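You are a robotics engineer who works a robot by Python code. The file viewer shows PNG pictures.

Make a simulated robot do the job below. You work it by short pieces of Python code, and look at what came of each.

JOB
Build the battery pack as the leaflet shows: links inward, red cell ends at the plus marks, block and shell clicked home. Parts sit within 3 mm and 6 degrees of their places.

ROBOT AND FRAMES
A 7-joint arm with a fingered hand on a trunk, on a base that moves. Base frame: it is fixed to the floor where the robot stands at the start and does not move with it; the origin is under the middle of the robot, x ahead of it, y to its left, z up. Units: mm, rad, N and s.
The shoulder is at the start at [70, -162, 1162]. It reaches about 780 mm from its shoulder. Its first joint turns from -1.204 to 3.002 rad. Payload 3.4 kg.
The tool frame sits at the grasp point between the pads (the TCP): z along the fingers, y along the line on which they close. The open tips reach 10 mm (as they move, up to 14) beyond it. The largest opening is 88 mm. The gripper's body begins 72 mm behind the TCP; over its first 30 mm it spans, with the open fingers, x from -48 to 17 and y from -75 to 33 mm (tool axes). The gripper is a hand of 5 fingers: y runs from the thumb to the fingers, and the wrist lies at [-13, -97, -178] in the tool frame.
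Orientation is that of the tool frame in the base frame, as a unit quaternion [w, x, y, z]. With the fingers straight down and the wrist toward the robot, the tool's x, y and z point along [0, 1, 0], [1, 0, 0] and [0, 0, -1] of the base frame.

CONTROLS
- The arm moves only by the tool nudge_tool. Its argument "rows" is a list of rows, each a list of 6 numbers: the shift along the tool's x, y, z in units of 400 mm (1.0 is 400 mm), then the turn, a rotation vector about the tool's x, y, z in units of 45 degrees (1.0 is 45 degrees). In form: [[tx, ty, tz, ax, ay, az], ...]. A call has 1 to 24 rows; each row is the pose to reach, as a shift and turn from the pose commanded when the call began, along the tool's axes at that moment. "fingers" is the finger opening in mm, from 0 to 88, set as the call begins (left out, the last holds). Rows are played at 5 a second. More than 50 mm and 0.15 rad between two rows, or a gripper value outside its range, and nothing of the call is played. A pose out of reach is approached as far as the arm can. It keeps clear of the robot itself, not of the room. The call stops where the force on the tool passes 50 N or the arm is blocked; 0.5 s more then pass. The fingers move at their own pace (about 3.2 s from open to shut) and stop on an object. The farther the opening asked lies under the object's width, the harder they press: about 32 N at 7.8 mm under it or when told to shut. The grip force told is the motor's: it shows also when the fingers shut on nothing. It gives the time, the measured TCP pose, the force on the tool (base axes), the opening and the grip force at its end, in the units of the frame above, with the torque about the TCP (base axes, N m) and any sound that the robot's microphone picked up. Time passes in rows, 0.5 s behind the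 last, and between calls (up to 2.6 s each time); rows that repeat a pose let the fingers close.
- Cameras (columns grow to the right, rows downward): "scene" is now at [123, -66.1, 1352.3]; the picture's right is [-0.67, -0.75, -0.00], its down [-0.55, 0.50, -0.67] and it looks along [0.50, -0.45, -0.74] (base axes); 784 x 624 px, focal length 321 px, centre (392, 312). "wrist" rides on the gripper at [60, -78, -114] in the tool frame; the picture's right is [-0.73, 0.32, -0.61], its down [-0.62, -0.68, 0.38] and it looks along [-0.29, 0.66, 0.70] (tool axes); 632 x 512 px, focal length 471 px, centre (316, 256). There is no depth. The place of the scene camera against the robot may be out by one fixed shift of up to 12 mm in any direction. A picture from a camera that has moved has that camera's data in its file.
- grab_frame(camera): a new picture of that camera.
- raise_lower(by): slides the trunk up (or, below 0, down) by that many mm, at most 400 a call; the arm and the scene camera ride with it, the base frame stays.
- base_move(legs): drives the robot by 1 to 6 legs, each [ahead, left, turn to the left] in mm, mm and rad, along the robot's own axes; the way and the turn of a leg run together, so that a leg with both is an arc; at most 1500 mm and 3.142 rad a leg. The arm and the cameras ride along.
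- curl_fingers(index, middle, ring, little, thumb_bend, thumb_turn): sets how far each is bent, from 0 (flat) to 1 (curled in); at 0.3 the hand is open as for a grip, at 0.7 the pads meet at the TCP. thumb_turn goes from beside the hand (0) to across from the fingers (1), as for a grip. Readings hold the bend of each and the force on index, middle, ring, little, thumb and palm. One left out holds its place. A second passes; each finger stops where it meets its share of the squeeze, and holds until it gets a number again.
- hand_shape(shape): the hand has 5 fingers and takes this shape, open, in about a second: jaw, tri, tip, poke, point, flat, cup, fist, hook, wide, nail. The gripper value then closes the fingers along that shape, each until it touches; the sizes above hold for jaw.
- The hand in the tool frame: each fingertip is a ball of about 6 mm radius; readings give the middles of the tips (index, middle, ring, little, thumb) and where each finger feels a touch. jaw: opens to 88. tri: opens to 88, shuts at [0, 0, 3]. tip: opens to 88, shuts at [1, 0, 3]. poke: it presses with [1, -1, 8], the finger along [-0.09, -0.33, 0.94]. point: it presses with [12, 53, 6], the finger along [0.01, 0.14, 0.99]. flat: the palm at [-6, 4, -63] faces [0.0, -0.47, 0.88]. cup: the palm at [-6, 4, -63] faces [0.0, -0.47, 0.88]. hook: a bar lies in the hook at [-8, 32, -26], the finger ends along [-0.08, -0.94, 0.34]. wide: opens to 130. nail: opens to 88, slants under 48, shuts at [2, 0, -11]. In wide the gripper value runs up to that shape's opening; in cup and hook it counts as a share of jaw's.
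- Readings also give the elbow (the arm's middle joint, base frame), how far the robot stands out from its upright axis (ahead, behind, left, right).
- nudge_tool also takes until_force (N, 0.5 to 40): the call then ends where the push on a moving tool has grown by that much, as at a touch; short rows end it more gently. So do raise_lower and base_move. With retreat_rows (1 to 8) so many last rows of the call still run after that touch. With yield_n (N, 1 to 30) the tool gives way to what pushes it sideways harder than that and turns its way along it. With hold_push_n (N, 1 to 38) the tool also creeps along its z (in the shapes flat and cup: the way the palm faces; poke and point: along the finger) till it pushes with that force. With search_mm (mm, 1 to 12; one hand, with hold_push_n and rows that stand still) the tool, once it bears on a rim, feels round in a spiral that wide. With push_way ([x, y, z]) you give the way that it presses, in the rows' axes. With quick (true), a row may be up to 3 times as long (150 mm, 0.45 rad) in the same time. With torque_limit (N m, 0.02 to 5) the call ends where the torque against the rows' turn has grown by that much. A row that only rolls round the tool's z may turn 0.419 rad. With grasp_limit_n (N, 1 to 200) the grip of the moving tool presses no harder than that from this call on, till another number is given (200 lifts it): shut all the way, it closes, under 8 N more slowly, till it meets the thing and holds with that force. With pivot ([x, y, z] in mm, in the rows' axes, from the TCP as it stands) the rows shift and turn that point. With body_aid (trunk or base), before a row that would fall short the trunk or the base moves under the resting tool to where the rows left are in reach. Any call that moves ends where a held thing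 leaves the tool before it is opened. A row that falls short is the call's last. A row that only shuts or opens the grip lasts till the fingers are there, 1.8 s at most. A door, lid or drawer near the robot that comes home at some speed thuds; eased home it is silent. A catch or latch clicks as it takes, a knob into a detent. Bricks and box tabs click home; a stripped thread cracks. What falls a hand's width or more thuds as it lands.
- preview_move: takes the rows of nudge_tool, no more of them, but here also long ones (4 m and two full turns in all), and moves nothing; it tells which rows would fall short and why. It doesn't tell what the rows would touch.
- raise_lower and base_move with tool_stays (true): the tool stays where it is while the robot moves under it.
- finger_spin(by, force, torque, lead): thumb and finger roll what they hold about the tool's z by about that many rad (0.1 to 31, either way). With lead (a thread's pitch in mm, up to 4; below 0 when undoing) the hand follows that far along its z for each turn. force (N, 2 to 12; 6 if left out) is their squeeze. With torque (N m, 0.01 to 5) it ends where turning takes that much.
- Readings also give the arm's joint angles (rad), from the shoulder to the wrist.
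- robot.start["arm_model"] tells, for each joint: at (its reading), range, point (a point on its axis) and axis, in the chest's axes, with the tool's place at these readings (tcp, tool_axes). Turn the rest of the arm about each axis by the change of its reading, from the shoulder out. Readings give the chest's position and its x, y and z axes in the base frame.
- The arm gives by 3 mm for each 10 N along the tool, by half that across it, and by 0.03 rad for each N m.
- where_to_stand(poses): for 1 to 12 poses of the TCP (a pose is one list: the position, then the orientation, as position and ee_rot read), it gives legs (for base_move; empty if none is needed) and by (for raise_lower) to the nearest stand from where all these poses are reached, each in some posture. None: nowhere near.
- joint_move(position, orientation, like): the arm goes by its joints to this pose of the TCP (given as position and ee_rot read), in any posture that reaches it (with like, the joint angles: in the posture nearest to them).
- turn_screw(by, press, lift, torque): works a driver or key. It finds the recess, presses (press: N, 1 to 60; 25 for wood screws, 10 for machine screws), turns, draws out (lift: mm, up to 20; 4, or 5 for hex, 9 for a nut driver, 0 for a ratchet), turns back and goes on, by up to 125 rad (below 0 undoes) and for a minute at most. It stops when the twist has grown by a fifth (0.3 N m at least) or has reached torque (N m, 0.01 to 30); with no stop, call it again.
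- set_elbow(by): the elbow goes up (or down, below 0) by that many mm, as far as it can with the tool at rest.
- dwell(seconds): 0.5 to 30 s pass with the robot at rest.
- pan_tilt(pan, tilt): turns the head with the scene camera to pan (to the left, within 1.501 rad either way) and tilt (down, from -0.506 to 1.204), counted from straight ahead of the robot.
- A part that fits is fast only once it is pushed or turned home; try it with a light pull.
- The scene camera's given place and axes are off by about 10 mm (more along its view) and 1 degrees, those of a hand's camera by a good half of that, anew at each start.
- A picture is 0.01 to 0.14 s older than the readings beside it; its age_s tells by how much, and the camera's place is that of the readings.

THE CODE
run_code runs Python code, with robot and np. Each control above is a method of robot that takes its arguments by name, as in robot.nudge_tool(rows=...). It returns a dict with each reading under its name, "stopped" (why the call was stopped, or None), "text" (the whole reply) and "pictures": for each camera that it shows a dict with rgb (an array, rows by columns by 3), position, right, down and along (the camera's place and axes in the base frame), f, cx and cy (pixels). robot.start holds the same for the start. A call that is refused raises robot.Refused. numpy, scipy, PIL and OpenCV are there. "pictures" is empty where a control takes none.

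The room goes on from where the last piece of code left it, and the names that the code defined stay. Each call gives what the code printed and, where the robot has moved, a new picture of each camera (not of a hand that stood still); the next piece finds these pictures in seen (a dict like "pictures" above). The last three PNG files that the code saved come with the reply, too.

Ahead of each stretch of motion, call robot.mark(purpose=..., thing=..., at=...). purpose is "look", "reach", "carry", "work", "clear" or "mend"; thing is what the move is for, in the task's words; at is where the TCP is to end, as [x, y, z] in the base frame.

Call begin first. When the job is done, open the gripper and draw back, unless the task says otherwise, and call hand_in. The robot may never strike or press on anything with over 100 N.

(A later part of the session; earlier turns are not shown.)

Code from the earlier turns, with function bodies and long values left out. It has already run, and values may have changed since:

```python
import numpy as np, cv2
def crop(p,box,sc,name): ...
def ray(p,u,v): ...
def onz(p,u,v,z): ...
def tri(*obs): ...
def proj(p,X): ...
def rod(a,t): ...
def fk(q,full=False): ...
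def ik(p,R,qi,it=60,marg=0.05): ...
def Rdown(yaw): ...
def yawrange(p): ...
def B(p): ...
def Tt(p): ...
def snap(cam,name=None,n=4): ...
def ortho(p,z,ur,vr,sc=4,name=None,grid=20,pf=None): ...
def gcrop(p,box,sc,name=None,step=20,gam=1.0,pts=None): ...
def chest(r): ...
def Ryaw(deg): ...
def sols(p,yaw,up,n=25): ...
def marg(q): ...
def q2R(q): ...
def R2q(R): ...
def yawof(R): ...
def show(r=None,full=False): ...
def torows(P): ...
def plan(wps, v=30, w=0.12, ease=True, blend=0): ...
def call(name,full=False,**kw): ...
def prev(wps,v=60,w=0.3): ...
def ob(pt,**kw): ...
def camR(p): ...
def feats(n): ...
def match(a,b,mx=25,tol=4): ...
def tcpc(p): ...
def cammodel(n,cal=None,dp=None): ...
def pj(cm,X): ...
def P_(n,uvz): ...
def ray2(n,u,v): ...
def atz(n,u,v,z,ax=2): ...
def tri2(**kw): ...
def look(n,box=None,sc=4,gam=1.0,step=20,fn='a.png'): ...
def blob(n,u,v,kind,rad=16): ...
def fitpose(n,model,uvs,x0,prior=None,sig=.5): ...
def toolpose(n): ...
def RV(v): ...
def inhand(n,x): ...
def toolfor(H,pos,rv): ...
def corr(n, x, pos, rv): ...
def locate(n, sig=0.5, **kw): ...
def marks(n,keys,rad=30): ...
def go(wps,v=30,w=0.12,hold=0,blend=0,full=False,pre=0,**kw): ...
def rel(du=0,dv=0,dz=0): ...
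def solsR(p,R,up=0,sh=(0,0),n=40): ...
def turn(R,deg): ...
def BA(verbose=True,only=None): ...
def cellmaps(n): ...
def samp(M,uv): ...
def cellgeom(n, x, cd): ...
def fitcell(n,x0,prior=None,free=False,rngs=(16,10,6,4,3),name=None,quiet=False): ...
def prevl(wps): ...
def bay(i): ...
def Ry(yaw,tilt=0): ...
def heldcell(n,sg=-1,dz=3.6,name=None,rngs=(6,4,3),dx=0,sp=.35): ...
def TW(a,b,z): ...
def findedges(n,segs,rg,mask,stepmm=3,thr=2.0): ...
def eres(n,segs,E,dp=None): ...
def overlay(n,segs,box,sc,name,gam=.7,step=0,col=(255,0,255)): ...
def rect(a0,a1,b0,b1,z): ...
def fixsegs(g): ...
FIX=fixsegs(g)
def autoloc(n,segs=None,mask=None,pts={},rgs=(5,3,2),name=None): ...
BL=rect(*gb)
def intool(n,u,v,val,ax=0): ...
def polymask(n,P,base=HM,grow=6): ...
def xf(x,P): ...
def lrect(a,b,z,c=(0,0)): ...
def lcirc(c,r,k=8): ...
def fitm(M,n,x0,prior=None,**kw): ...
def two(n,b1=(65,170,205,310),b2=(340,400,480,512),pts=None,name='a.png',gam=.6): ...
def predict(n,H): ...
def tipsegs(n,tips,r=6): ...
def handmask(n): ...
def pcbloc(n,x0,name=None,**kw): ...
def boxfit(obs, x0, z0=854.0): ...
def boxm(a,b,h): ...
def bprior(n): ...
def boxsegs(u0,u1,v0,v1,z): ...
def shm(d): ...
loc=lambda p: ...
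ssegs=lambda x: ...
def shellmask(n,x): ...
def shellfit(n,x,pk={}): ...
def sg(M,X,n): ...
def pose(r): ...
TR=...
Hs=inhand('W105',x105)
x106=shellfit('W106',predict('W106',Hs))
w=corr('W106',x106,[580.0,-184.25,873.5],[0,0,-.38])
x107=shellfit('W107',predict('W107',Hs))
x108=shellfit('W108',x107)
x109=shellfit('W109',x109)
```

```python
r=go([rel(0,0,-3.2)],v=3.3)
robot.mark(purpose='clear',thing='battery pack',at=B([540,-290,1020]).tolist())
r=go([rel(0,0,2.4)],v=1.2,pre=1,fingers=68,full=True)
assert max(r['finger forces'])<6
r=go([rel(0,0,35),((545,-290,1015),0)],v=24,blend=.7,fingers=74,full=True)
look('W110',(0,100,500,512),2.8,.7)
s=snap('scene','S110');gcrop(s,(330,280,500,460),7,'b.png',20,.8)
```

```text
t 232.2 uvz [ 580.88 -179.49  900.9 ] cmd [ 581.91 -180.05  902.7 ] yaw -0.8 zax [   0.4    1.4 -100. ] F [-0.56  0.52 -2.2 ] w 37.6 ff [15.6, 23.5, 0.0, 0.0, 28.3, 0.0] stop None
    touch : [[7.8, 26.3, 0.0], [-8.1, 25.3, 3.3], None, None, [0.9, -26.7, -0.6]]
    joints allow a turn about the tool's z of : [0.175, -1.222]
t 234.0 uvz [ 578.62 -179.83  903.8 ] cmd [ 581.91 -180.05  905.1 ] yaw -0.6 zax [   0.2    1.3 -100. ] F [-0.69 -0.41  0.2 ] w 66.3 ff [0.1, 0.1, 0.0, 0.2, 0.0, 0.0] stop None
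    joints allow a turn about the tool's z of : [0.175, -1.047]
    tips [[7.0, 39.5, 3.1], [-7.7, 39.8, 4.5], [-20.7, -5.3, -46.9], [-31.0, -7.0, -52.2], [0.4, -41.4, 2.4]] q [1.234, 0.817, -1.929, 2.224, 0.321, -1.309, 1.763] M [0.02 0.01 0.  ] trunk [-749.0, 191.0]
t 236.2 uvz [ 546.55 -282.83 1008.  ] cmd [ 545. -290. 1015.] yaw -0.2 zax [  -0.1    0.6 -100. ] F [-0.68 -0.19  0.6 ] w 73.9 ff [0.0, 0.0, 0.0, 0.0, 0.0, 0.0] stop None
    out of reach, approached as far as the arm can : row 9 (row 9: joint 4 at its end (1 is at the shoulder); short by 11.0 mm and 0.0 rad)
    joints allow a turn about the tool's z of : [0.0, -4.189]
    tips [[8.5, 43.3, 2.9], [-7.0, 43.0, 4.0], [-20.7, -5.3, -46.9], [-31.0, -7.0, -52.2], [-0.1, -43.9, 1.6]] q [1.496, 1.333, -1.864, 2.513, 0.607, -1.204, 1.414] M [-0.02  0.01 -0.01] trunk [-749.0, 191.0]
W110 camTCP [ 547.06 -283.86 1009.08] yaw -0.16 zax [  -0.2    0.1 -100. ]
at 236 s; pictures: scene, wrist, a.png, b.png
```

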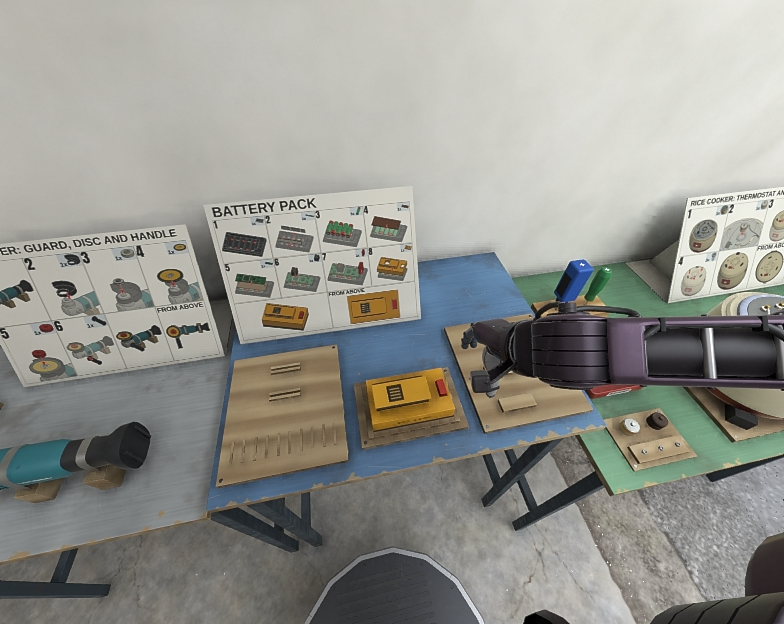

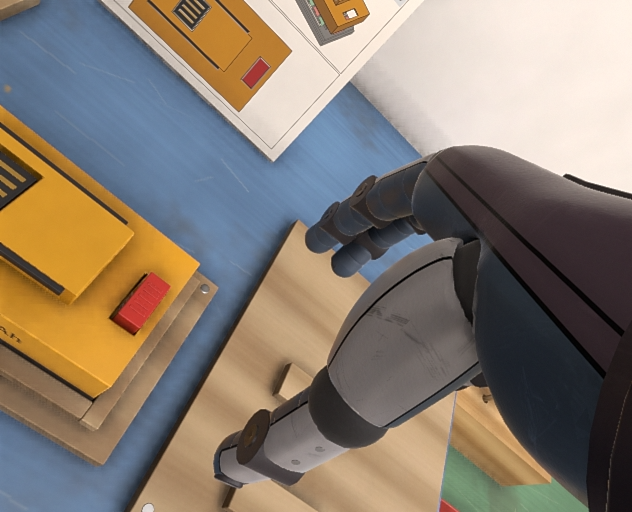

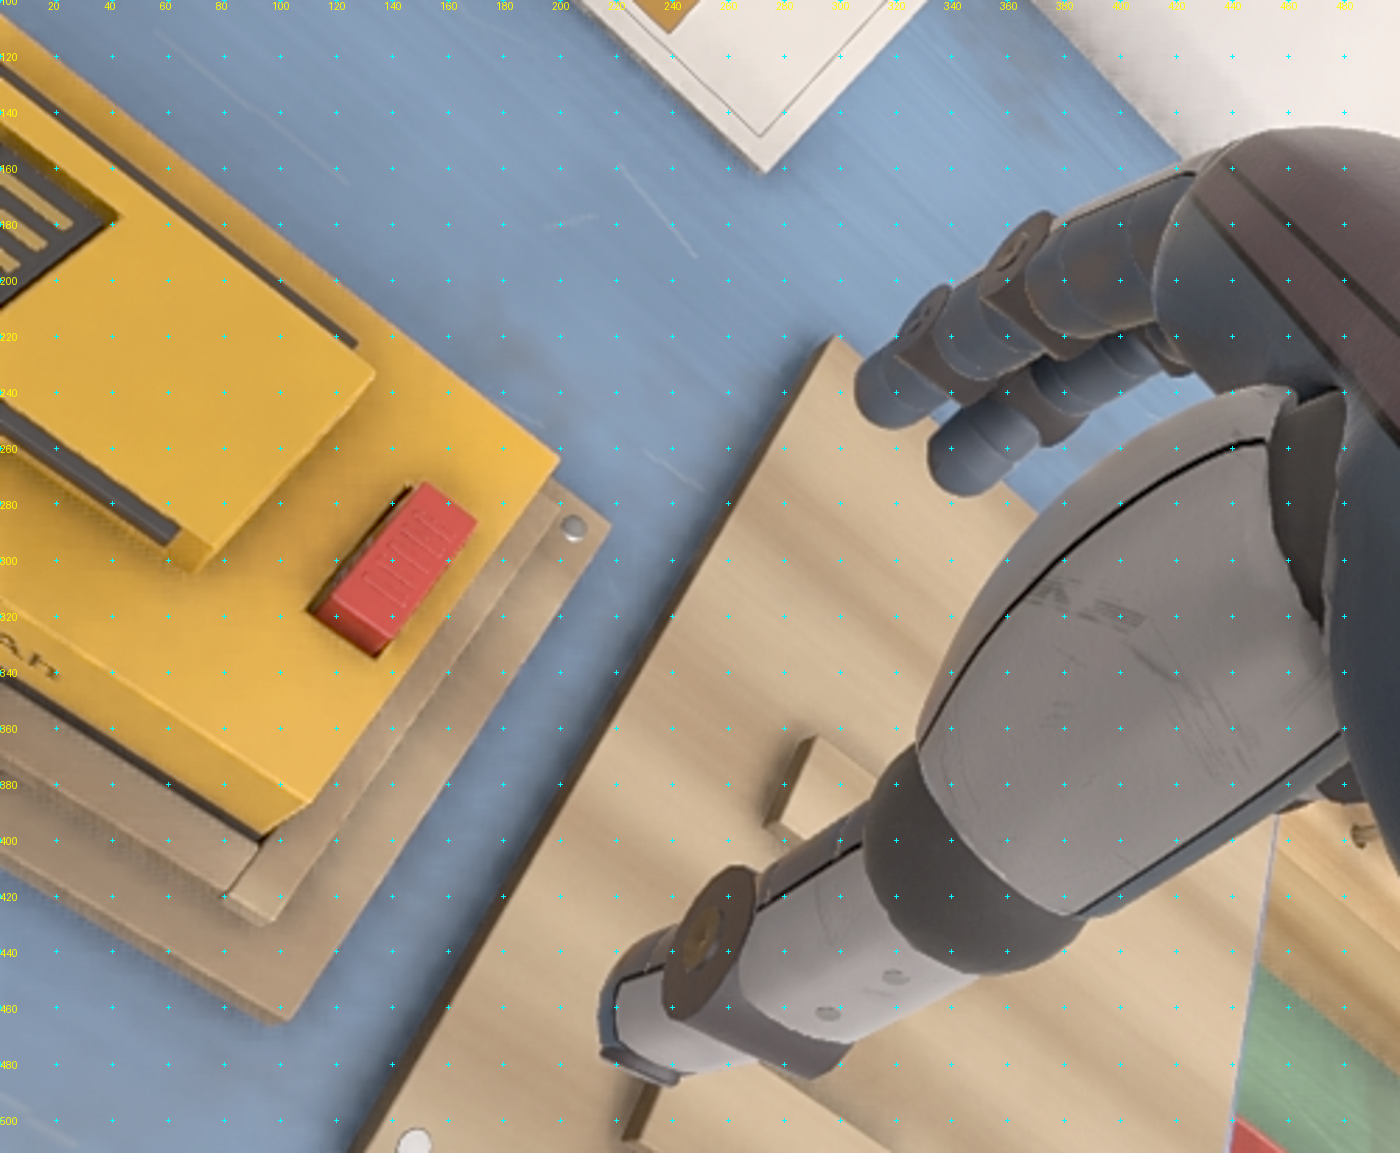

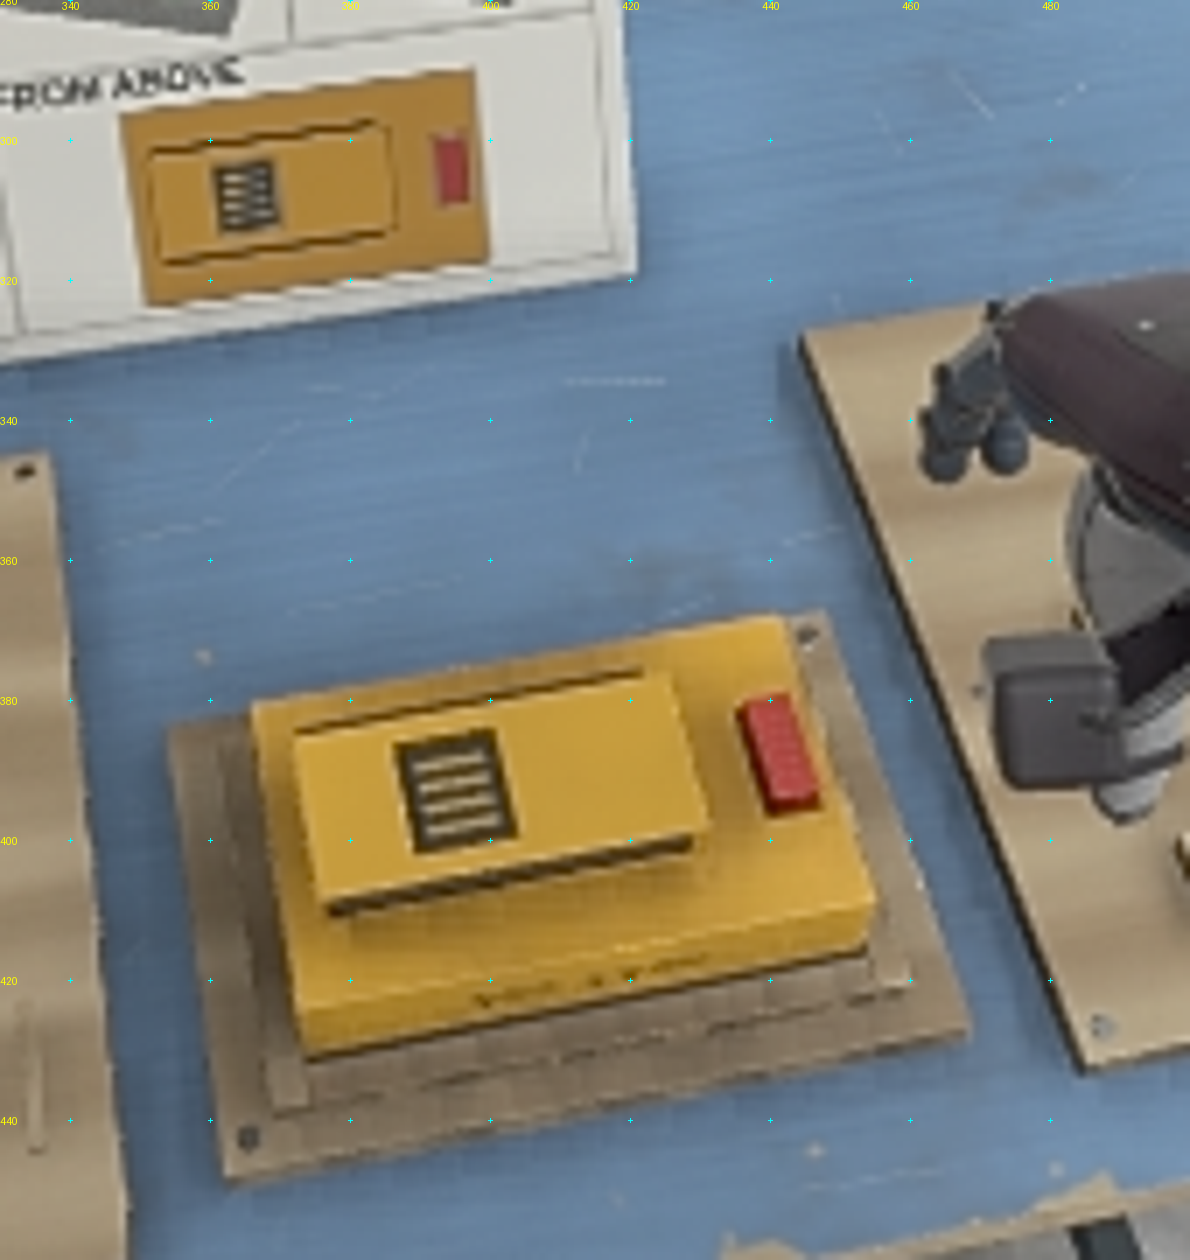

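```python
look('W111')
m=shellmask('W111',x108);autoloc('W111',FIX,m);xe=shellfit('W111',x108)
Q=np.array([atz('W111',*uv,901.5) for uv in((151.3,271.5),(170.3,285.7),(137,330),(116.7,315))]);print('latch top',Q,Q.mean(0),'window',xf(xe,np.array([[0,-61.15,28.5]])))
```

```text
W111 camTCP [ 547.06 -283.86 1009.08] yaw -0.16 zax [  -0.2    0.1 -100. ]
loc W111 [1.   0.93 0.44] [ 0.01 -0.    0.01] inl 111 / 111 pts [] TCP [ 548.06 -282.93 1009.52]
shell [ 579.57 -183.39  867.17   -0.06    0.2    -0.61] inl 125 126
 NLb,NRb,NLt,FLt [[537.2, -108.4, 867.2], [535.6, -257.4, 867.4], [537.3, -108.4, 895.7], [623.7, -109.3, 895.4]]
latch top [[ 594.85 -238.44  901.5 ]
 [ 594.84 -251.    901.5 ]
 [ 563.69 -250.73  901.5 ]
 [ 564.05 -238.46  901.5 ]] [ 579.36 -244.66  901.5 ] window [[ 579.02 -244.51  895.73]]
at 236 s; pictures: none, as the robot has not moved
```

Request:
hand_in()

```text
Handed in.
```

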